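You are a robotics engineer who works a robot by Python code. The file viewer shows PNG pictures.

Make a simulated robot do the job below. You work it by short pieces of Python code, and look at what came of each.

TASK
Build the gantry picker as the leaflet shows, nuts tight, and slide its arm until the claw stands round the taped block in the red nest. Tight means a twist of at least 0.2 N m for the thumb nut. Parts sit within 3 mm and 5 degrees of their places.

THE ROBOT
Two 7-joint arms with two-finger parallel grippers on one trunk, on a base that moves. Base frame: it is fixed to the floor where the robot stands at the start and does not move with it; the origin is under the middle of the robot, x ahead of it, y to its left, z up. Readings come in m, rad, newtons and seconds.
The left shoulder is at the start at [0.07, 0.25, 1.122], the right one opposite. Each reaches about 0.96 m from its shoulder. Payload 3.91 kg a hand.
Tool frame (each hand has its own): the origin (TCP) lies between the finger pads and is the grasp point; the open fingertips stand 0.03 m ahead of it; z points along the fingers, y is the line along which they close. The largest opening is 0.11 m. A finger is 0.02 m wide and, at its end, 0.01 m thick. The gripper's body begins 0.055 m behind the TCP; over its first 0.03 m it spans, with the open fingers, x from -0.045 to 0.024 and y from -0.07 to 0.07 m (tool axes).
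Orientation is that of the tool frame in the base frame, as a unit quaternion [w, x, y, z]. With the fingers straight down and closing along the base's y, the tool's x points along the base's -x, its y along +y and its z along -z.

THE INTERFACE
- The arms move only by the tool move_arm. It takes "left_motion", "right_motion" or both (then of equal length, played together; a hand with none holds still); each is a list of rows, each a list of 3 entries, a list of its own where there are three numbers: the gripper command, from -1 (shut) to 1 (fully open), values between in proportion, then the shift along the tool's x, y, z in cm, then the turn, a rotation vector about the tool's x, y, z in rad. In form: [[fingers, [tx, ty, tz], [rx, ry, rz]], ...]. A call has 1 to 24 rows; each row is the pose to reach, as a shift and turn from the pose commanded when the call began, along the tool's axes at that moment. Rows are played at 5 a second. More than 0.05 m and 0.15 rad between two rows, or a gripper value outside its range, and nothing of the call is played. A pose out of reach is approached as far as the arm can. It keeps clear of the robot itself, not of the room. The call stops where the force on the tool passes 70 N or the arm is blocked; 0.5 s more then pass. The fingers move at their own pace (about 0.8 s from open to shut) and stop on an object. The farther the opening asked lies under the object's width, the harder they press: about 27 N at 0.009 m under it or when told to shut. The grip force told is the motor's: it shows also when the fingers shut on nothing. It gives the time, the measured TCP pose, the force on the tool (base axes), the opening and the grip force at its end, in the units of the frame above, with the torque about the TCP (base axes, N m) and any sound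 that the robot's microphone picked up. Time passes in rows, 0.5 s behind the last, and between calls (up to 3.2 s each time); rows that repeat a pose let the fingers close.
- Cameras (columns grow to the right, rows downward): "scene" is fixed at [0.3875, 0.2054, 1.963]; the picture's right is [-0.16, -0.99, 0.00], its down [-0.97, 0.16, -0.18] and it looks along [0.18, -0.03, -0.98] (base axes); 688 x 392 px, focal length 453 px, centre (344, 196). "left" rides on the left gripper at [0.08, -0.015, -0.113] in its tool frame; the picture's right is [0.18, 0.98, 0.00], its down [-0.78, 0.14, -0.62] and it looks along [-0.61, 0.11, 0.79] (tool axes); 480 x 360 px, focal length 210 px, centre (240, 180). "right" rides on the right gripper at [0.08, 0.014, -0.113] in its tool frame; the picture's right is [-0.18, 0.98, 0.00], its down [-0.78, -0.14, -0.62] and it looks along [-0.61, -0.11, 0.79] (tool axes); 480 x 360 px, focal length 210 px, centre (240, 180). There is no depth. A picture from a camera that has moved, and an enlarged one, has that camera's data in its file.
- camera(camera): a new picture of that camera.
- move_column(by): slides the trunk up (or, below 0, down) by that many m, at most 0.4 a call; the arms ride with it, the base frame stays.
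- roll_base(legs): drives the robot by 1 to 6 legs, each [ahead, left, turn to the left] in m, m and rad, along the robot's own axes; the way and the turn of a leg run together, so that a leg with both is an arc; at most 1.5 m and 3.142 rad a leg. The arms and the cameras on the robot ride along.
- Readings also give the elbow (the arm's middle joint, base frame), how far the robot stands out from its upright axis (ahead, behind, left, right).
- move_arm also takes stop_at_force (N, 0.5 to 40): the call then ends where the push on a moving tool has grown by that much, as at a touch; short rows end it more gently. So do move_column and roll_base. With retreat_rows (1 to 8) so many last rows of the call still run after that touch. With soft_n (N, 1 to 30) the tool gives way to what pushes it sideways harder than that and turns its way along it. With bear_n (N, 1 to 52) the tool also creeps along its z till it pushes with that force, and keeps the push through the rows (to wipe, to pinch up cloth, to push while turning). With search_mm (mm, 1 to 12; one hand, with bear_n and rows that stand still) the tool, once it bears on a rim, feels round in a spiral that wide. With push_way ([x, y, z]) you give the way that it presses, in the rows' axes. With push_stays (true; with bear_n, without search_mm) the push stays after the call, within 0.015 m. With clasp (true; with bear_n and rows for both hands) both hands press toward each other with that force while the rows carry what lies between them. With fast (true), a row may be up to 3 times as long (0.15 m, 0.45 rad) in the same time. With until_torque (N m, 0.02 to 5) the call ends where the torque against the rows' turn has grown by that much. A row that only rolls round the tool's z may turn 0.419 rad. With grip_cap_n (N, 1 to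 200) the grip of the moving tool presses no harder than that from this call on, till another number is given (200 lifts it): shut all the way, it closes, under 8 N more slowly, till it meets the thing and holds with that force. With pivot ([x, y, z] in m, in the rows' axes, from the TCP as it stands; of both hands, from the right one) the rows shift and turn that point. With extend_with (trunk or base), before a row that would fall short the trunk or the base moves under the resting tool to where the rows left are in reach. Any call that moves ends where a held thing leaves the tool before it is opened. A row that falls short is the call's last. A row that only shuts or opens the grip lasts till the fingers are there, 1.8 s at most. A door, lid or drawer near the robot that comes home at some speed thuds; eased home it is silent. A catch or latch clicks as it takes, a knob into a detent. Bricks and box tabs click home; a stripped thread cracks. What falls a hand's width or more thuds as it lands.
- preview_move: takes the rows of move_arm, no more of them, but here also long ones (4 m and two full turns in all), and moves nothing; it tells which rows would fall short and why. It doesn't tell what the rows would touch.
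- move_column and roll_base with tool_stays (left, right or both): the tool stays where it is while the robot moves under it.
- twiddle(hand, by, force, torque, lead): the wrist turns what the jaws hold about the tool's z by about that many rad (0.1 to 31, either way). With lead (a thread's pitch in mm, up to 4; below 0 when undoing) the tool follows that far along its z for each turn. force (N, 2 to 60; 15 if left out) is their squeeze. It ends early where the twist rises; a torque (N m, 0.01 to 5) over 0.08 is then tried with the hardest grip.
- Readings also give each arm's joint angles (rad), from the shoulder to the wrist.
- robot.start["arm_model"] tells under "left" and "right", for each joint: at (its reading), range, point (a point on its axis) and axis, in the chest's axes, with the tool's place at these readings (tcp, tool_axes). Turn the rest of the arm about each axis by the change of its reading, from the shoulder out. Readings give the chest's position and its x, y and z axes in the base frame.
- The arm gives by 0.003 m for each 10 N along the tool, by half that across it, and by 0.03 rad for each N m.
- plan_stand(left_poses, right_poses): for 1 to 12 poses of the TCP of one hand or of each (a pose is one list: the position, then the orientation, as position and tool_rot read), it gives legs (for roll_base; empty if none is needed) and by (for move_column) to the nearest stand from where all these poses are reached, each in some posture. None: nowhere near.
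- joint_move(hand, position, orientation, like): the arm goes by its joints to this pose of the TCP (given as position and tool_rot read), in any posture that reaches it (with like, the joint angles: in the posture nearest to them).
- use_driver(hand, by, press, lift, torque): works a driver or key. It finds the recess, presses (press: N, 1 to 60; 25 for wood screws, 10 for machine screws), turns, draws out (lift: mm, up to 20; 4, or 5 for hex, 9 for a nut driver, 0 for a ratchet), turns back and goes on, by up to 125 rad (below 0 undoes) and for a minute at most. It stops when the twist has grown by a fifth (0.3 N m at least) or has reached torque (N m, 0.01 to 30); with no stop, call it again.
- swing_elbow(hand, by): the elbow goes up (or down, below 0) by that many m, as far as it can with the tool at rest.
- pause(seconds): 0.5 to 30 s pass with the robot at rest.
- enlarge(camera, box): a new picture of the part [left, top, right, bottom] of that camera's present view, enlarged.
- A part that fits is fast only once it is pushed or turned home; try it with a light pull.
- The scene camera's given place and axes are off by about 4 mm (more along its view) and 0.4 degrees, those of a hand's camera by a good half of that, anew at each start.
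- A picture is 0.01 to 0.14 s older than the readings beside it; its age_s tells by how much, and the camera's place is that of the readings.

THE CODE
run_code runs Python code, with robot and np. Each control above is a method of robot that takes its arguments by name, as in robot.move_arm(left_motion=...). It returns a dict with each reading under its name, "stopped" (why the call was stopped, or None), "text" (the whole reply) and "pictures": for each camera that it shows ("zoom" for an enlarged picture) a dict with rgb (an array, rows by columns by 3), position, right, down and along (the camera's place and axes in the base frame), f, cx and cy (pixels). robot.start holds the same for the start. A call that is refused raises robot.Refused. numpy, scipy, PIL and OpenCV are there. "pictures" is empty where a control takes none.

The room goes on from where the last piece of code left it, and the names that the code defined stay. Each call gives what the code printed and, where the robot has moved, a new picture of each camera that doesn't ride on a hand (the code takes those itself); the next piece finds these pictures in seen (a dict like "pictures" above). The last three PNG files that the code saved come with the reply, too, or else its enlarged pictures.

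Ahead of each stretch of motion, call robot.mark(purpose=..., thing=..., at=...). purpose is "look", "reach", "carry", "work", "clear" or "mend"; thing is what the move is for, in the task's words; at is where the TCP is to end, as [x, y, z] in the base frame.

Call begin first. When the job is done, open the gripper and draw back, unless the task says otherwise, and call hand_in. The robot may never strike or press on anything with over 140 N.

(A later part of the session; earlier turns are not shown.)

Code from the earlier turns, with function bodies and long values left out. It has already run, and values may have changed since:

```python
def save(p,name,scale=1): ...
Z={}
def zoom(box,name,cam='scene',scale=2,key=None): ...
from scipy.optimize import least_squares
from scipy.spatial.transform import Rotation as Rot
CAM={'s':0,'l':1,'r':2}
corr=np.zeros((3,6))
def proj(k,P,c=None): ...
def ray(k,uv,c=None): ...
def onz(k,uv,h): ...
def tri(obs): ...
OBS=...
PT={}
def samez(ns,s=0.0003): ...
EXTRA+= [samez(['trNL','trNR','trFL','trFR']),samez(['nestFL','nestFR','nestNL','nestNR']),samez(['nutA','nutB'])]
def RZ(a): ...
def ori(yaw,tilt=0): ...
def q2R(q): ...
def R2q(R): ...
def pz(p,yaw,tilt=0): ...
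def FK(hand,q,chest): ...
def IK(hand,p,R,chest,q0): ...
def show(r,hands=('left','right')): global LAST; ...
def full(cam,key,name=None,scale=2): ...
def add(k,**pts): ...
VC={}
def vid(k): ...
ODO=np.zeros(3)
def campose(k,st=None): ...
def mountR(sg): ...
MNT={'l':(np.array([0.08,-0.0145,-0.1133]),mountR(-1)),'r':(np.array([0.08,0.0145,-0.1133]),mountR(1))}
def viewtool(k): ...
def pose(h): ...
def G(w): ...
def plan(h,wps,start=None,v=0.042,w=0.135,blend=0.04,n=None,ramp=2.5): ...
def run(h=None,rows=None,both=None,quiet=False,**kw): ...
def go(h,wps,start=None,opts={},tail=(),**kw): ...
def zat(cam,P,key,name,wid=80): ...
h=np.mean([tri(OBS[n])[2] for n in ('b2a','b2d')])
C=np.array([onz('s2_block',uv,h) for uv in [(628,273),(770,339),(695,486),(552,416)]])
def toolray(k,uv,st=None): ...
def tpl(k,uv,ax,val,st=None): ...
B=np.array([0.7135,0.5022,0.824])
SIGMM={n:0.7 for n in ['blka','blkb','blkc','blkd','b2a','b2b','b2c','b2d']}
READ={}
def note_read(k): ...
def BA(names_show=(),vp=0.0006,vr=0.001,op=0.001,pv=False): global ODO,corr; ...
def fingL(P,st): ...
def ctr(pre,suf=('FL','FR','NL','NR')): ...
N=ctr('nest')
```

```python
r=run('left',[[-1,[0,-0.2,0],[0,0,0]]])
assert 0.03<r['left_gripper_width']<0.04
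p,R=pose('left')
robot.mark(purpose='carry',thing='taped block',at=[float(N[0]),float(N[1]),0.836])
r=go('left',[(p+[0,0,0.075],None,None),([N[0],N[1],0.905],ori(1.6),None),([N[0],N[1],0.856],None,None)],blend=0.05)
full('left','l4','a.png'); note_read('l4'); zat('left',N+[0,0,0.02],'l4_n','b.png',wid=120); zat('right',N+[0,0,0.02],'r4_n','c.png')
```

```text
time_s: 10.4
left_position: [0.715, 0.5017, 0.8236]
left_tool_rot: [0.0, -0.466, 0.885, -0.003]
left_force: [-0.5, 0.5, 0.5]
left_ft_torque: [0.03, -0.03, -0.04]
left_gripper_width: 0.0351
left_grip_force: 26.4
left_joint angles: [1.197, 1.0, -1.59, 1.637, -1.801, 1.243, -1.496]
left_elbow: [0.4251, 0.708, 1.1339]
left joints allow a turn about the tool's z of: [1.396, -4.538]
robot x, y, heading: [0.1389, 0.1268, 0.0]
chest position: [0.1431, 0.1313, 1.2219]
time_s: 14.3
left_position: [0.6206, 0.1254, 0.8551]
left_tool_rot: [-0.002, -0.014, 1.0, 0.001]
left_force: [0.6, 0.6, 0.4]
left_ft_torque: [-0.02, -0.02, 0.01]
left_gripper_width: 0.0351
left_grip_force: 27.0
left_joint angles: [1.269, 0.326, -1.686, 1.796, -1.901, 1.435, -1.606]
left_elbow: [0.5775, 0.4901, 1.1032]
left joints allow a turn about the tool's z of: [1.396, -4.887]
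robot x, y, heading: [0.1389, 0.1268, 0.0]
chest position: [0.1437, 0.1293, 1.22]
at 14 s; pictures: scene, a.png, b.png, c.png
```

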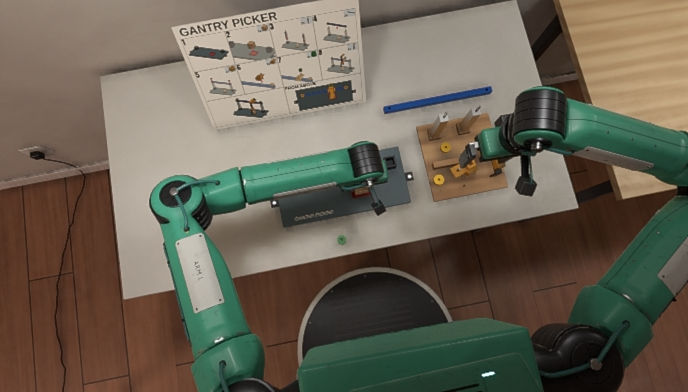

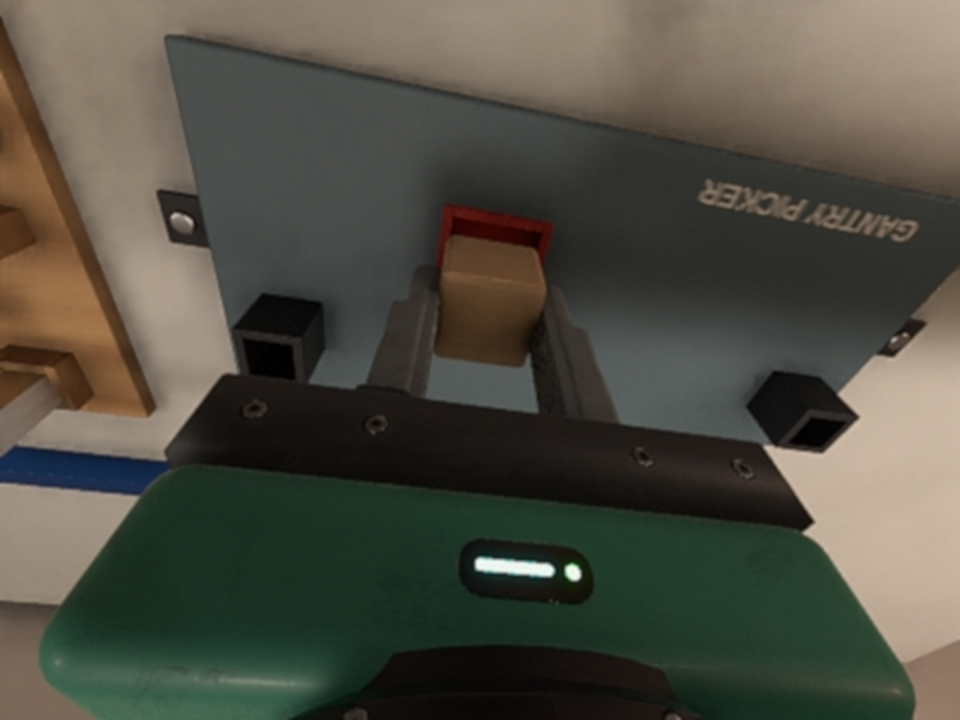

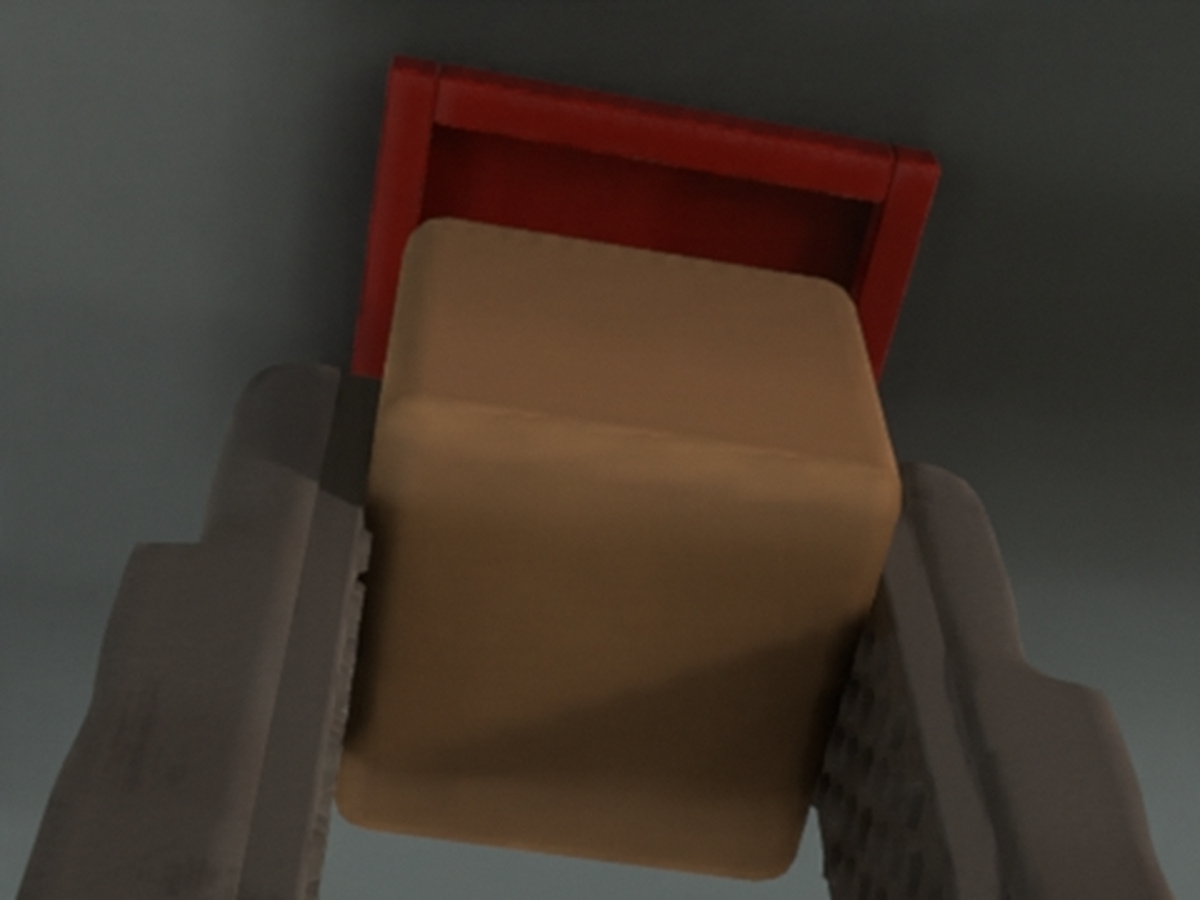

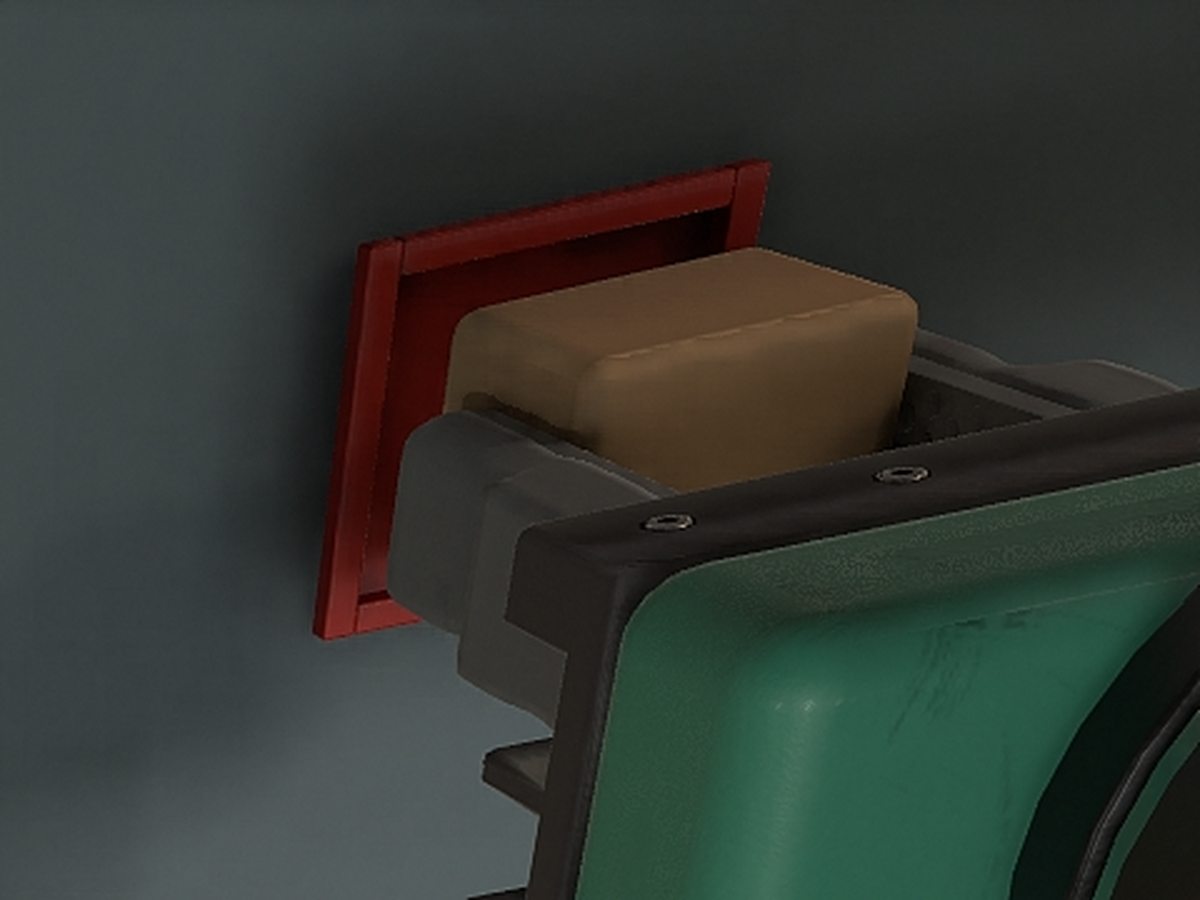

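```python
def bright(key,name,g=0.5):
    z=Z[key]; im=(255*(np.asarray(z['rgb'])/255.)**g).astype('uint8'); save({'rgb':im},name,z['scale'])
zat('left',ctr('sR')-[0.005,0,0.012],'l4_sR','a.png'); bright('l4_sR','a.png')
zat('left',ctr('sL')-[0,0,0.012],'l4_sL','b.png'); bright('l4_sL','b.png')
print(vid('r4_n'),vid('r1_car'))
```

```text
('r', np.float64(0.495), np.float64(-0.1021), np.float64(1.2428)) ('r', np.float64(0.4952), np.float64(-0.1011), np.float64(1.2435))
at 14 s; pictures: a.png, b.png
```

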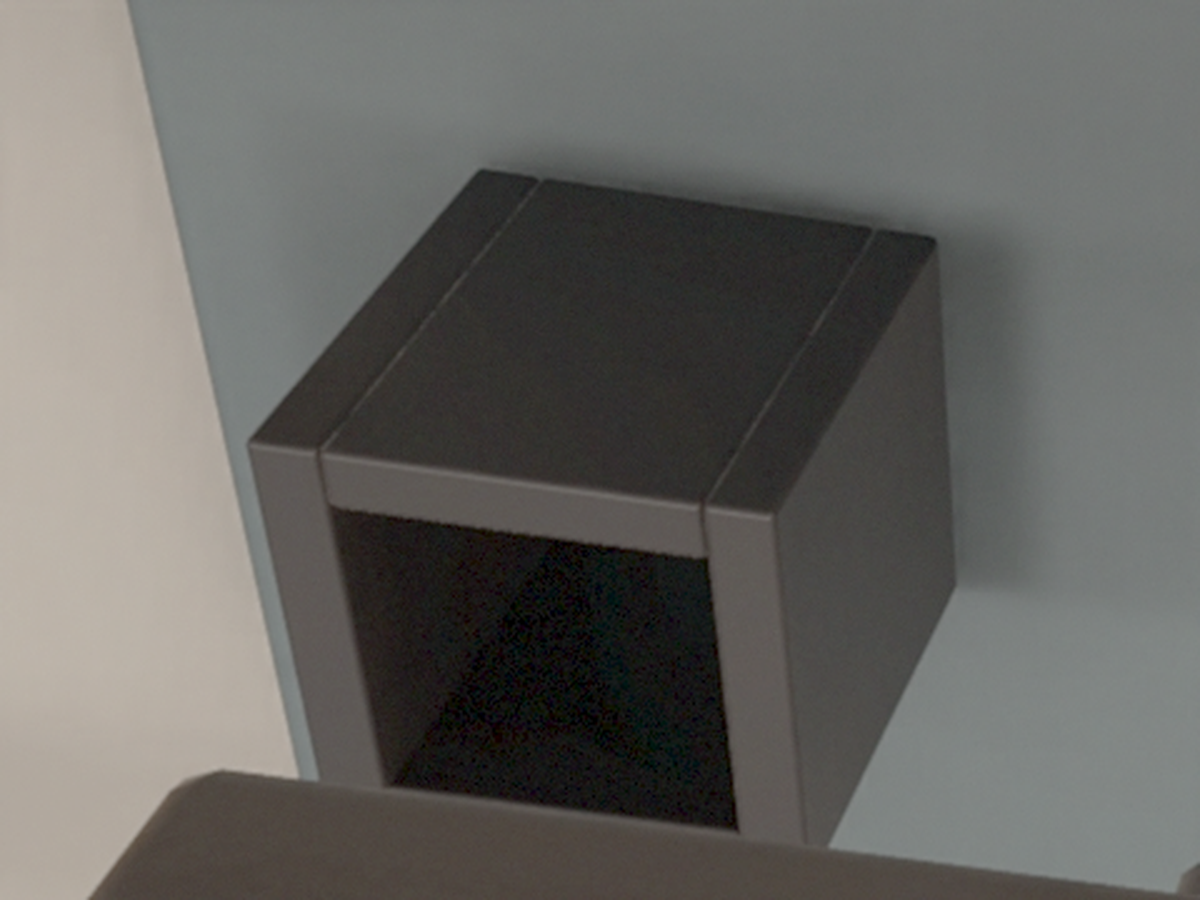

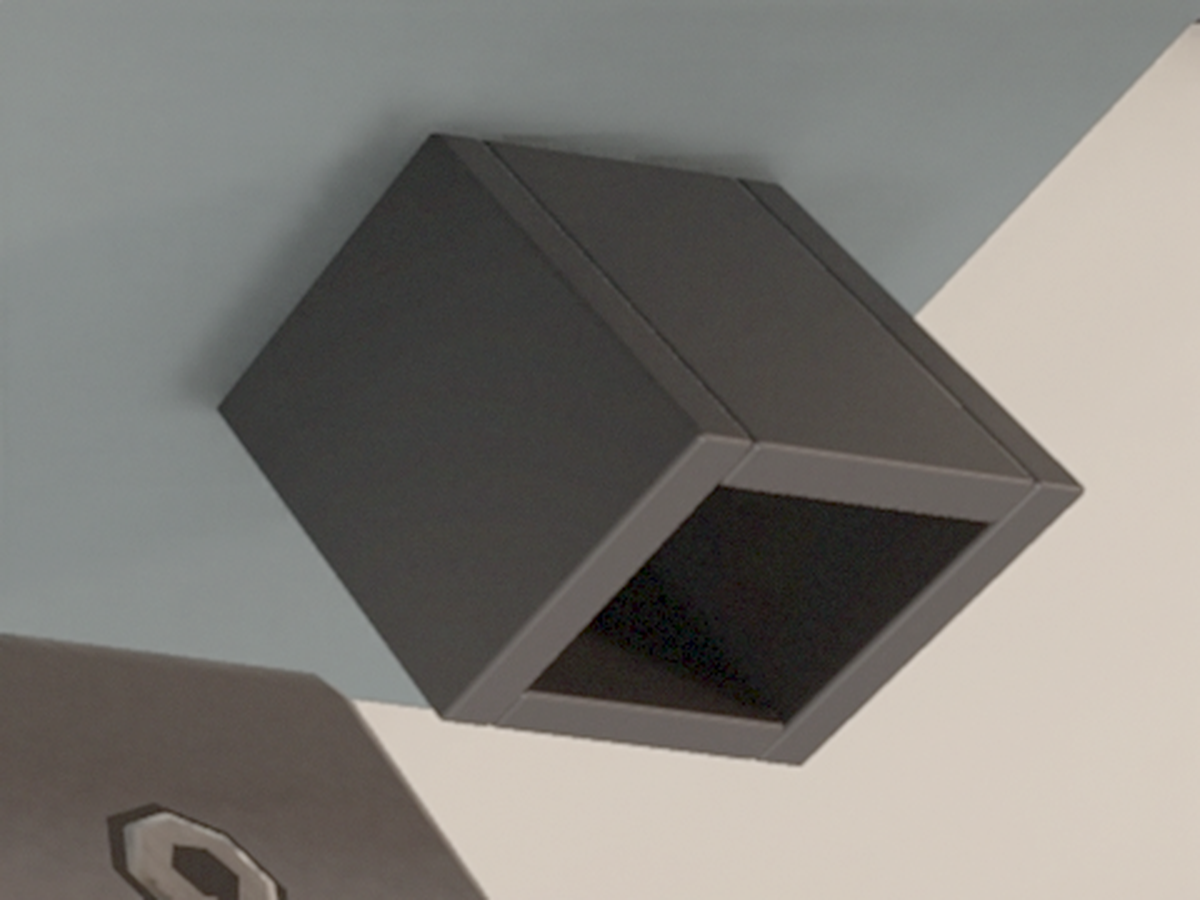

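```python
add('l4_sR',sRNR=(247,442),sRNL=(777,514),sRNRb=(481,168),sRNLb=(937,236))
add('l4_sL',sLNR=(702,433),sLNL=(1085,488),sLFL=(801,767),sLFR=(443,719),sLNRb=(432,132),sLNLb=(781,184))
add('l4_n',nestNR=(390,65),nestNL=(942,164))
EXTRA.append(samez(['sRNR','sRNL','sRFR','sRFL','sLNR','sLNL','sLFR','sLFL']))
BA(['nestNL','nestNR','b2a','sRNL','sRNLb','sLFL','p1NL','p1tip','bhR','trNL','green'],pv=True)
N=ctr('nest'); print(N,ctr('sR'),ctr('sL'))
p3,R3=viewtool('l3'); bt=R3.T@(ctr('b2','abcd')-p3); print('block top in tool',bt)
cs=np.array([tpl('l4_n',uv,2,bt[2]) for uv in [(331,825),(786,884),(377,415),(905,482)]]); print(cs,cs.mean(0))
p4,R4=viewtool('l4'); print(p4,R4, R4.T@(N-p4))
```

```text
nestNR [0.5979 0.1035 0.7912] [0.9 0.5 1.8] {'s_plate': [-0.4, 0.3], 'l_sockR': [-1.0, -0.8], 'r_plate': [0.3, -0.5], 'r1_plate': [-0.9, 1.6], 'l4_n': [1.3, 0.3]}
nestNL [0.5967 0.1507 0.7912] [0.8 0.5 1.8] {'s_plate': [-1.6, 0.9], 'l_sockR': [-0.3, 1.5], 'r_plate': [0.8, -1.2], 'r1_plate': [0.1, -1.6], 'l4_n': [-2.7, 0.8]}
sRNL [0.6569 0.0524 0.8199] [0.9 0.6 1.7] {'s_plate': [-0.4, -0.4], 'l_sockR': [-0.2, 1.2], 'r_plate': [1.3, 0.8], 'r1_plate': [0.7, 1.7], 'l4_sR': [-0.9, -2.7]}
sRNLb [0.6568 0.0523 0.7883] [0.9 0.6 1.8] {'s_plate': [-0.2, -0.0], 'l_sockR': [1.0, 0.4], 'r_plate': [-0.4, 0.4], 'r1_plate': [0.9, 0.1], 'l4_sR': [-1.1, -0.5]}
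p1NL [ 0.7233 -0.0864  0.9158] [1.1 0.8 1.7] {'s_tray_top': [0.2, -0.1], 'l_posts': [0.0, 0.3], 'r1_posts': [0.0, -0.5]}
p1tip [ 0.7338 -0.0962  0.9466] [1.2 0.8 1.7] {'s_tray_top': [0.4, -0.2], 'l_posts': [-0.1, 0.7], 'r1_posts': [0.2, -1.0]}
bhR [ 0.8317 -0.263   0.7955] [1.5 1.1 2. ] {'s_beam': [1.3, 0.4], 'l_posts': [0.3, 0.1], 'r1_posts': [0.7, 0.1]}
green [0.4946 0.197  0.7969] [0.8 0.6 3.6] {'s_green': [-0.0, -0.1], 'l_plate': [0.1, -0.0]}
trNL [ 0.5534 -0.0605  0.7847] [1.  0.7 1.8] {'s_tray_bot': [1.7, -2.0], 'l_tray': [-0.5, 0.6], 'r_tray': [2.1, -2.3]}
sLFL [0.6779 0.3248 0.8206] [0.8 0.6 1.7] {'s1_sockL': [-0.4, -1.0], 'l_sockL': [0.2, 0.5], 'l1_sockL': [-0.1, -0.3], 'l4_sL': [0.2, -1.0]}
b2a [0.7397 0.5051 0.8132] [1.  0.9 2.3] {'s2_block': [1.1, 0.2], 'l2_block': [-0.2, 0.1], 'l3_blk': [-1.5, 5.3]}
mount [[ 1.05 -0.31  3.    1.75 -3.1   6.75]
 [-2.34  0.52 -1.2   2.78 -1.13  3.  ]
 [ 0.14 -0.14  1.23 -1.58  2.79 -3.71]] odo [-0.4459 -0.0329 -0.1726] cost 85.1292062658708
l [0.5022 0.2429 1.2828] [ 0.27 -0.16  0.91 -0.52 -0.28  0.05]
l [0.5407 0.1094 0.9692] [ 0.07 -0.87 -1.63  0.17  0.25 -0.9 ]
l [0.6419 0.3734 1.2839] [-0.37  0.38  0.16  0.45  0.5   0.15]
l [0.6634 0.5233 0.99  ] [ 0.16  0.01  0.02  0.01 -0.07  0.  ]
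l [0.679  0.4287 0.9384] [ 0.43  0.22  0.04 -1.02  0.28  0.17]
r [ 0.3567 -0.2323  1.242 ] [-0.46  0.14  0.61  0.09  0.4   0.32]
r [ 0.4952 -0.1011  1.2435] [ 0.48 -0.15 -0.62 -0.05 -0.58  0.08]
[0.6208 0.1278 0.7912] [0.6714 0.0383 0.82  ] [0.664  0.3101 0.8206]
block top in tool [-0.0002 -0.0029  0.0109]
[[-0.0176 -0.0177  0.0109]
 [-0.0172  0.0175  0.0109]
 [ 0.0166 -0.0183  0.0109]
 [ 0.0179  0.0171  0.0109]] [-0.0001 -0.0004  0.0109]
[0.6198 0.1255 0.8539] [[-0.9996 -0.0295 -0.0045]
 [-0.0295  0.9996  0.0014]
 [ 0.0044  0.0016 -1.    ]] [-0.0013  0.0021  0.0627]
at 14 s; pictures: none, as the robot has not moved
```

```python
rows=[[-1,[-0.08,0.15,0.45],[0,0,0]],[-1,[-0.12,0.22,0.9],[0,0,0]]]+[[-1,[-0.12,0.22,z],[0,0,0]] for z in (1.3,1.6,1.8,1.95,2.1,2.25,2.4,2.55)]
r=run('left',rows,stop_at_force=5)
zat('left',N+[0,0,0.02],'l5_n','a.png',wid=120); note_read('l5_n'); zat('right',N+[0,0,0.01],'r5_n','b.png')
```

```text
time_s: 16.6
left_position: [0.6215, 0.1299, 0.8359]
left_tool_rot: [-0.002, -0.014, 1.0, 0.001]
left_force: [-0.5, -0.9, -0.1]
left_ft_torque: [-0.02, -0.04, -0.01]
left_gripper_width: 0.0351
left_grip_force: 27.2
left_joint angles: [1.244, 0.33, -1.705, 1.777, -1.925, 1.408, -1.618]
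left_elbow: [0.5728, 0.4928, 1.0945]
left joints allow a turn about the tool's z of: [1.396, -5.061]
robot x, y, heading: [0.1389, 0.1268, 0.0]
chest position: [0.1436, 0.1294, 1.2199]
stopped in row 9 (left hand): the force on the tool changed by as much as was asked; the commanded pose now lies on the row's line, as far along as the tool got
at 17 s; pictures: scene, a.png, b.png
```

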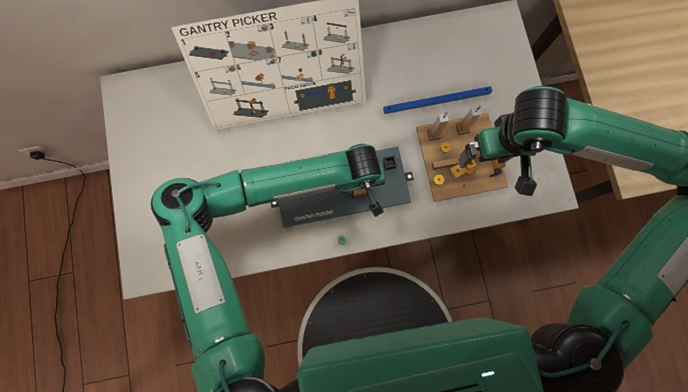

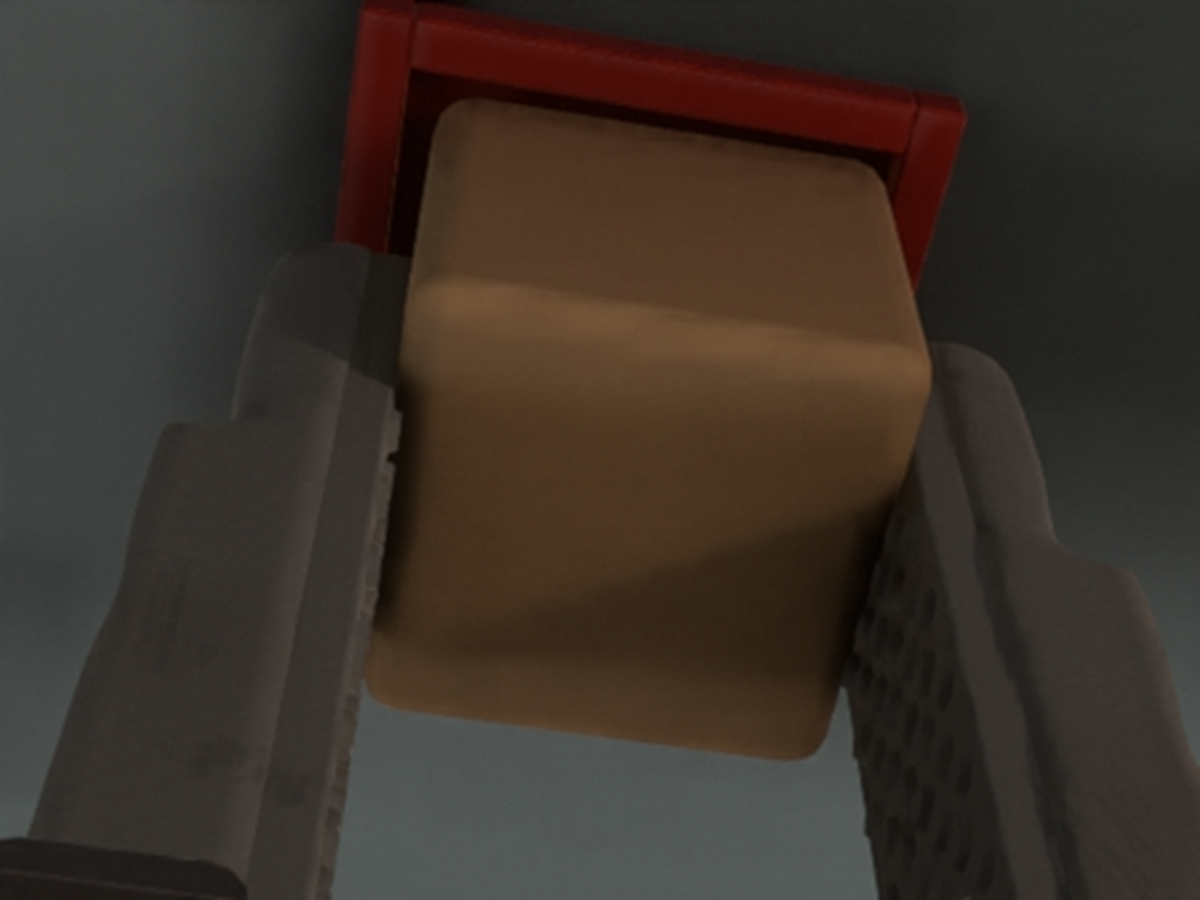

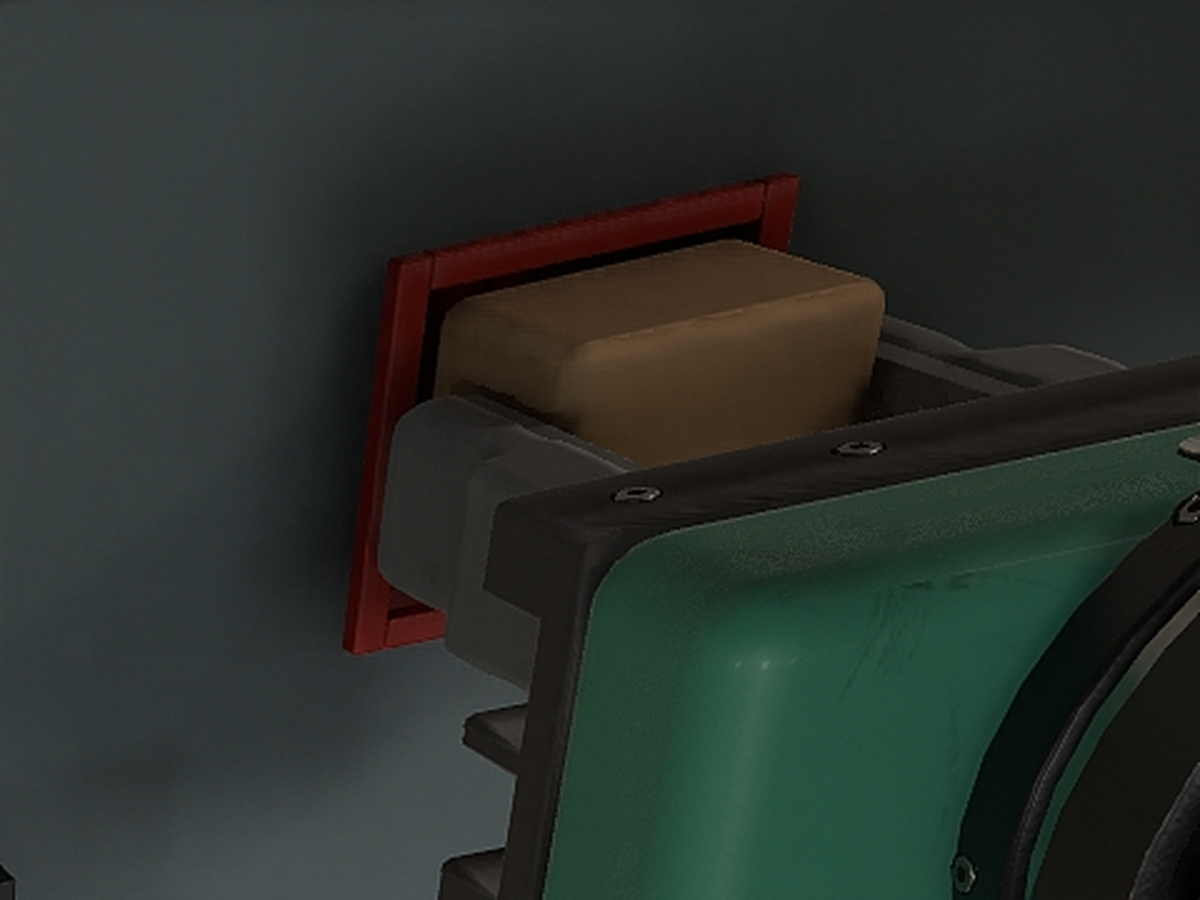

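```python
add('l5_n',nestNR=(360,8),nestNL=(968,112))
robot.mark(purpose='clear',thing='taped block',at=[0.6215,0.13,0.836])
r=run('left',[[G(0.058),[0,0,0],[0,0,0]]])
YAW=1.6
P1=np.array([PT['p1tip'][0]-0.0003,PT['p1tip'][1],0.906])
p,R=pose('left')
wl=[(p+[0,0,0.10],None,None),([0.55,0.55,1.0],ori(12),None)]
wr=[([P1[0],P1[1],1.03],ori(YAW),G(0.046)),(P1,None,None)]
n=max(len(plan('left',wl,blend=0.05)),len(plan('right',wr,blend=0.04)))
rl=plan('left',wl,blend=0.05,n=n); rr=plan('right',wr,blend=0.04,n=n,v=0.03)
print(n,robot.preview_move(left_motion=rl,right_motion=rr)['text'])
robot.mark(purpose='reach',thing='first post',at=P1.tolist())
r=run(both={'left':rl,'right':rr})
full('right','r6','a.png'); note_read('r6'); zat('right',P1,'r6_p','b.png',wid=130); zat('scene',N,'s6_n','c.png',wid=115)
```

```text
time_s: 17.6
left_position: [0.6215, 0.1303, 0.836]
left_tool_rot: [-0.003, -0.015, 1.0, 0.001]
left_force: [-0.6, -0.6, 0.2]
left_mean force: [0.03, -0.4, -0.02]
left_ft_torque: [0.01, 0.0, 0.01]
left_gripper_width: 0.058
left_grip_force: 0.0
left_joint angles: [1.244, 0.33, -1.705, 1.775, -1.925, 1.408, -1.618]
left_elbow: [0.5737, 0.4918, 1.0937]
left joints allow a turn about the tool's z of: [1.396, -5.061]
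robot x, y, heading: [0.1389, 0.1269, 0.0]
chest position: [0.1436, 0.1294, 1.22]
15 every row is in reach
time_s: 21.6
left_position: [0.5489, 0.5488, 1.0001]
left_tool_rot: [0.003, -0.102, 0.995, -0.001]
left_force: [-0.5, 0.1, 0.6]
left_ft_torque: [0.0, -0.02, 0.0]
left_gripper_width: 0.058
left_grip_force: 0.1
left_joint angles: [1.435, 1.504, -1.522, 2.229, -1.637, 1.499, -2.211]
left_elbow: [0.2547, 0.7788, 1.2155]
right_position: [0.7324, -0.096, 0.9083]
right_tool_rot: [0.0, -0.015, 1.0, -0.003]
right_force: [-0.2, 0.0, -1.4]
right_ft_torque: [0.0, -0.01, 0.01]
right_gripper_width: 0.0462
right_grip_force: 0.0
right_joint angles: [1.234, 0.766, -1.426, 1.717, -1.831, 1.517, -2.231]
right_elbow: [0.4958, -0.3817, 1.1238]
left joints allow a turn about the tool's z of: [0.698, -5.061]
right joints allow a turn about the tool's z of: [5.411, -0.698]
robot x, y, heading: [0.1389, 0.1269, 0.0]
chest position: [0.1435, 0.132, 1.2212]
at 22 s; pictures: scene, a.png, b.png, c.png
```

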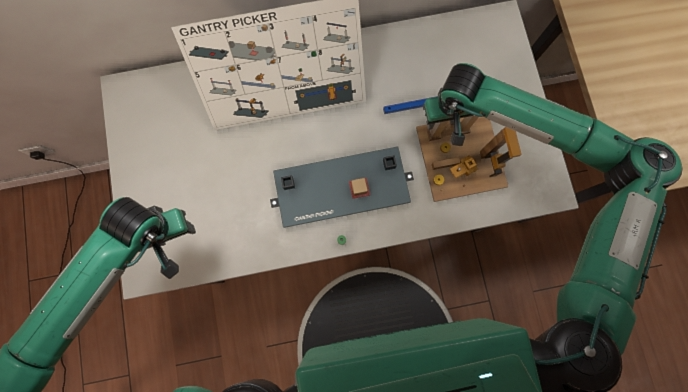

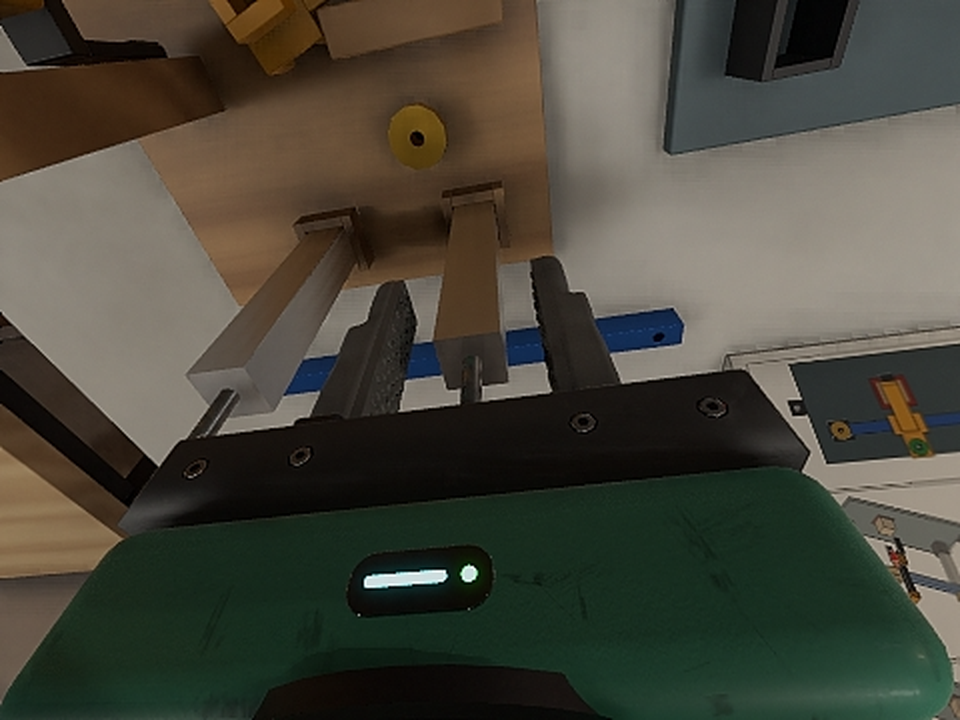

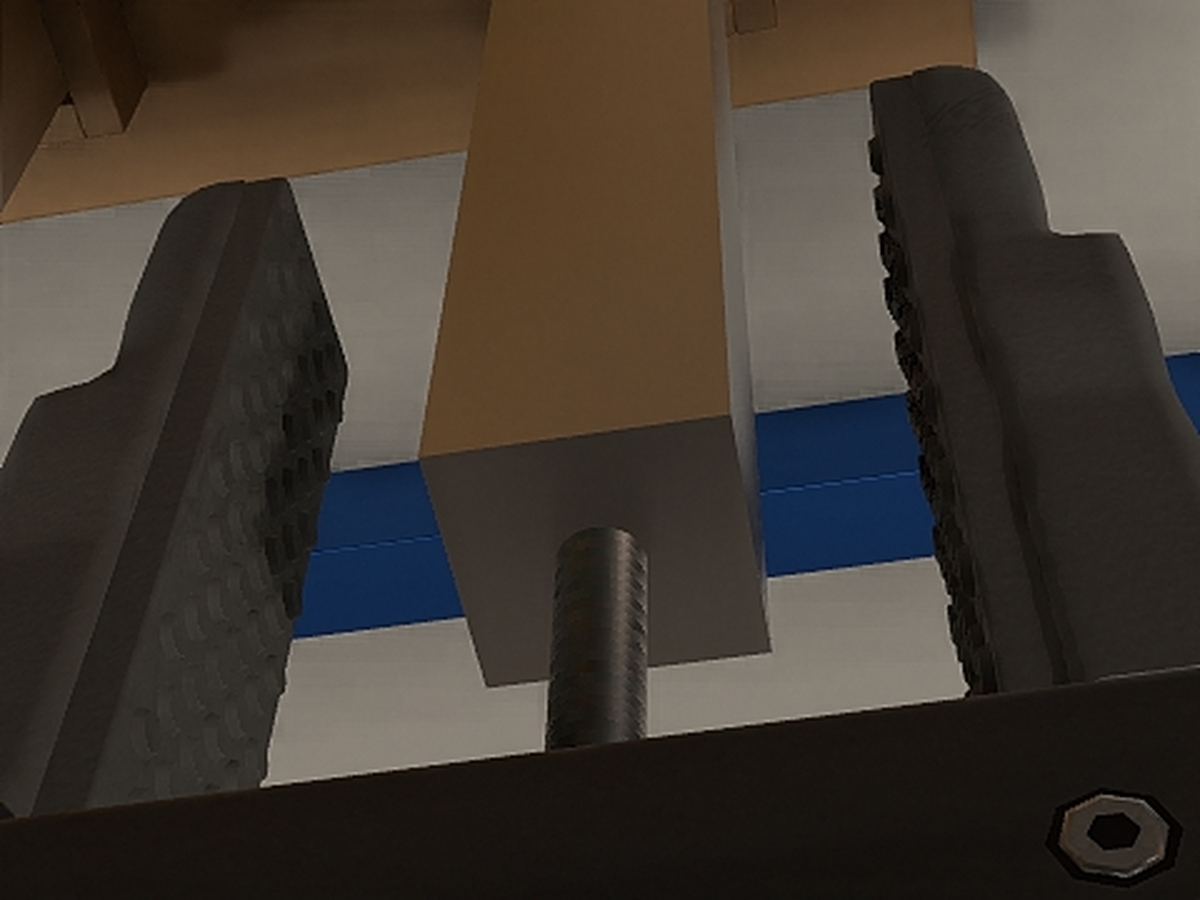

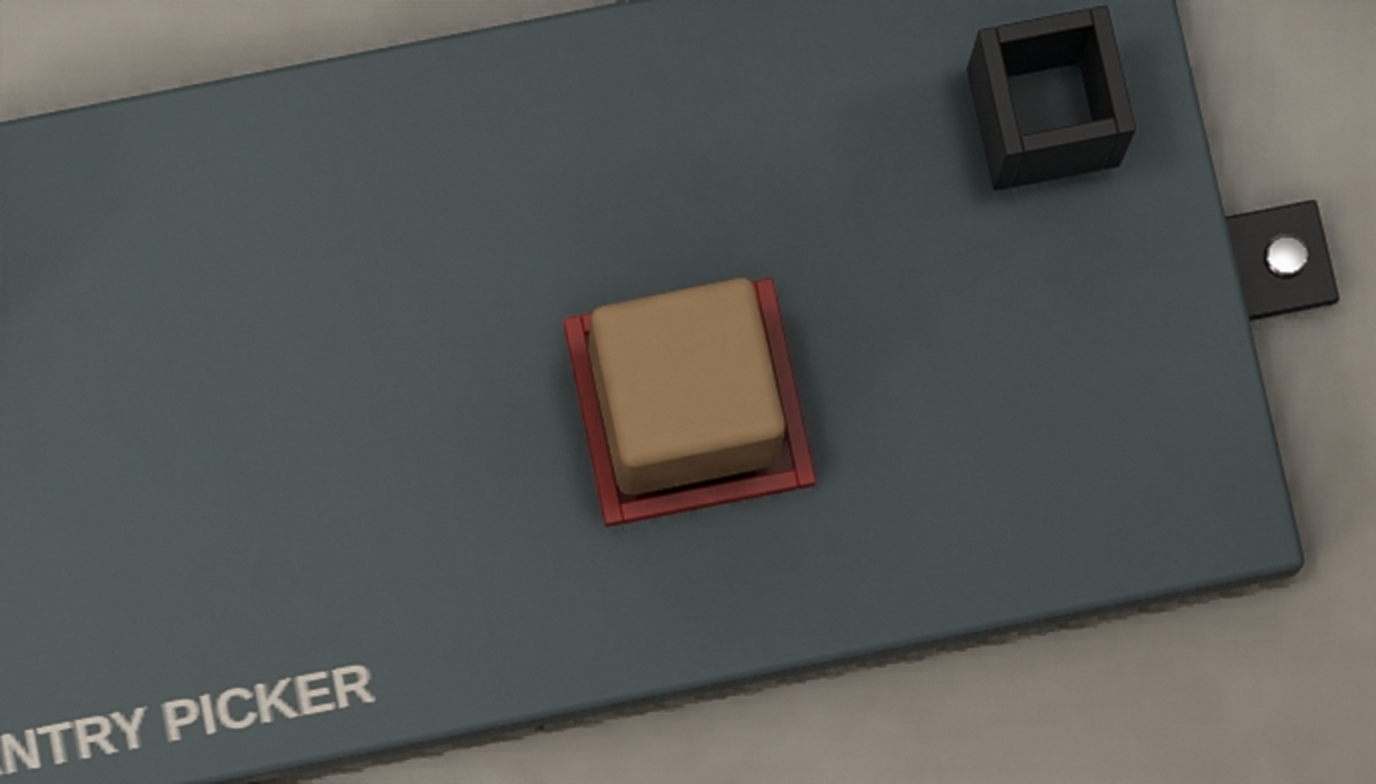

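```python
zoom([80,150,180,225],'a.png',cam='right',key='r6_p2',scale=2.5)
zoom([170,40,290,130],'b.png',cam='right',key='r6_nut',scale=2.5)
zoom([350,0,440,67],'c.png',cam='right',key='r6_sR',scale=2.5); bright('r6_sR','c.png')
z=robot.enlarge(camera='right',box=[290,135,370,195])['pictures']['zoom']; z['scale']=2.5; Z['r6_b']=z
```

```text
at 22 s; pictures: a.png, b.png, c.png
```

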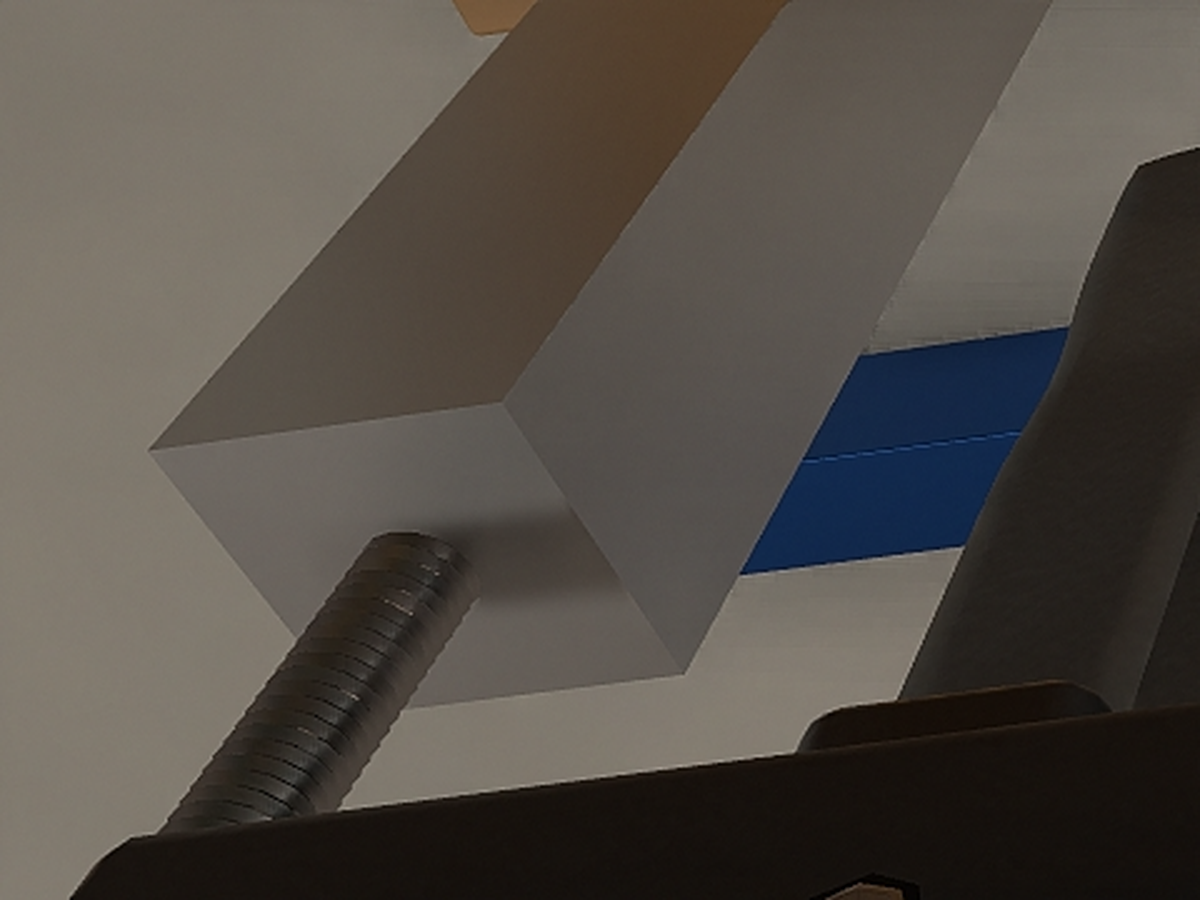

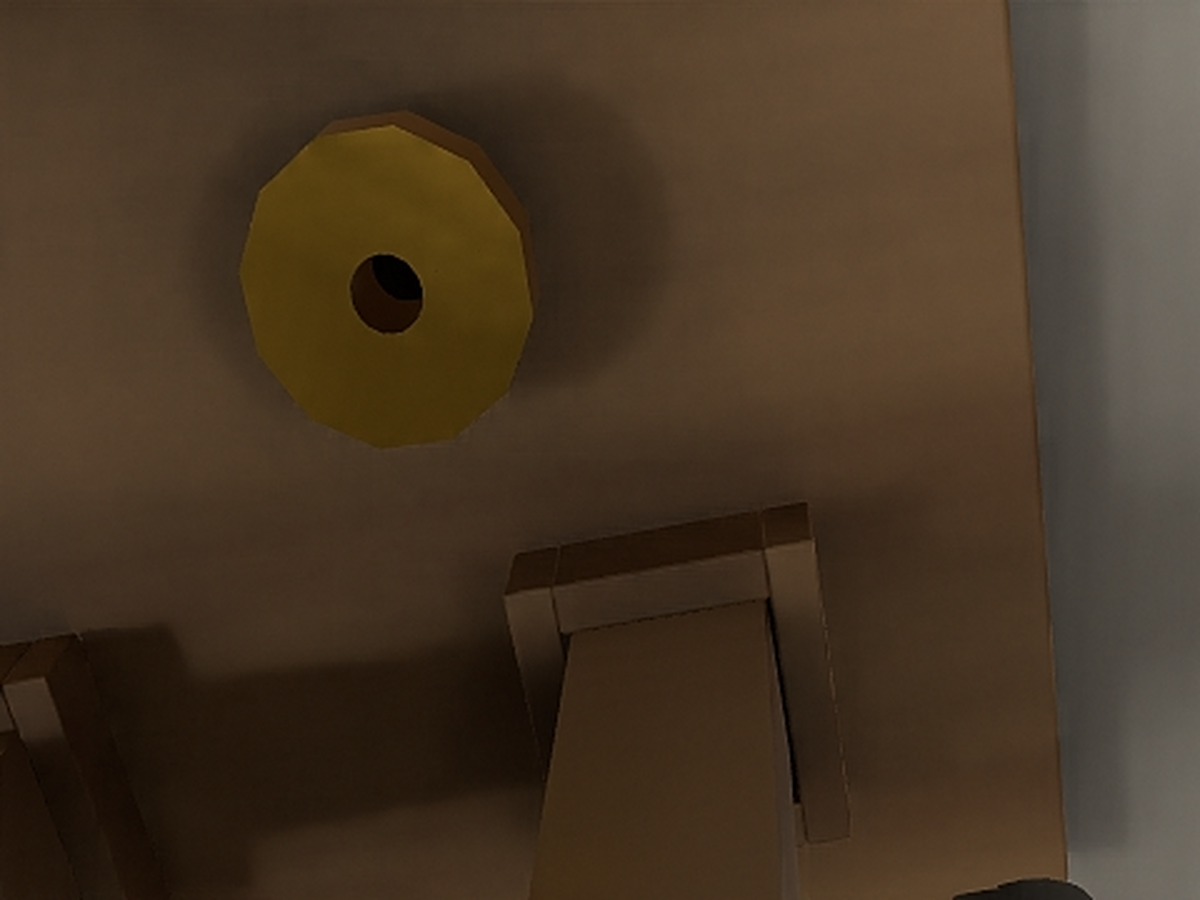

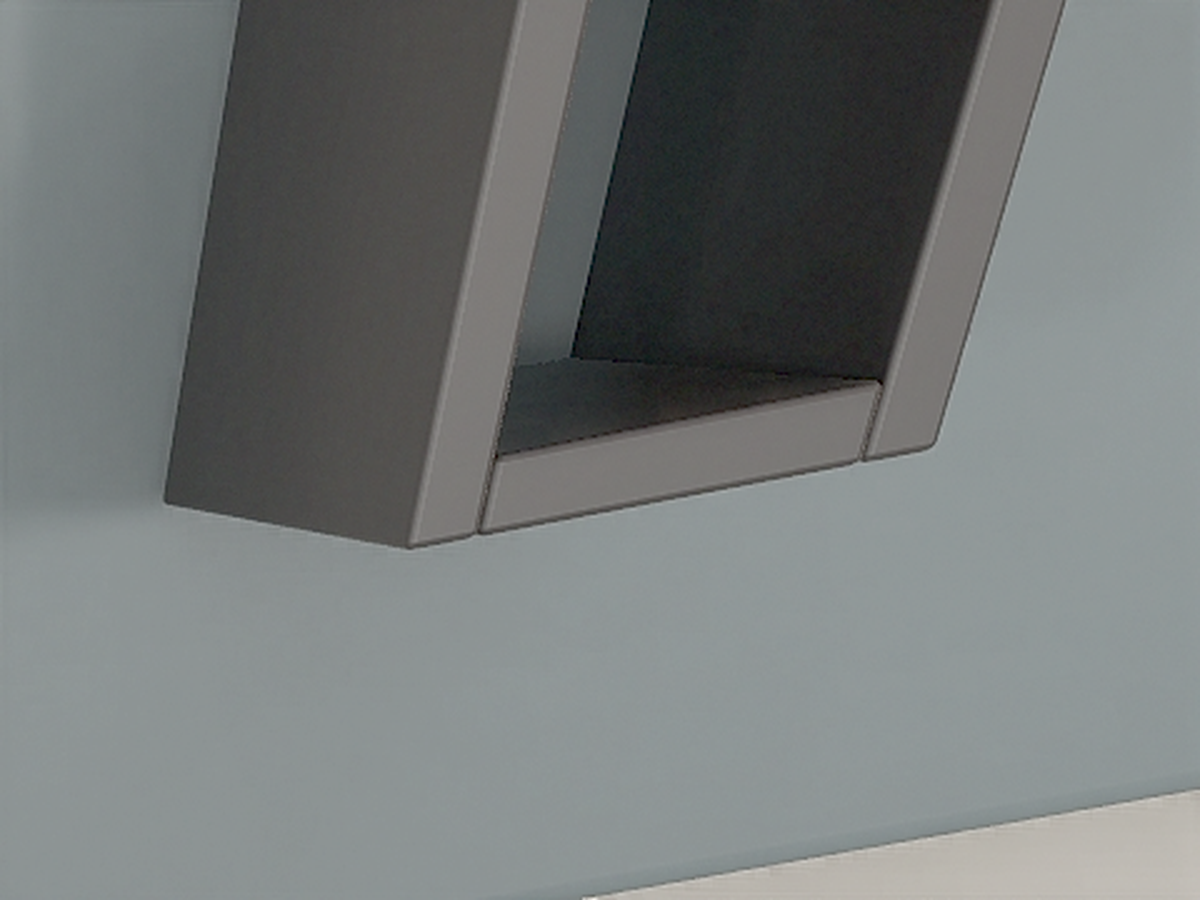

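```python
save(Z['r6_b'],'a.png',2.5)
full('left','l6','b.png'); note_read('l6')
zoom([0,0,130,97],'c.png',cam='right',key='r6_arm',scale=2.5); bright('r6_arm','c.png',0.6)
```

```text
at 22 s; pictures: a.png, b.png, c.png
```

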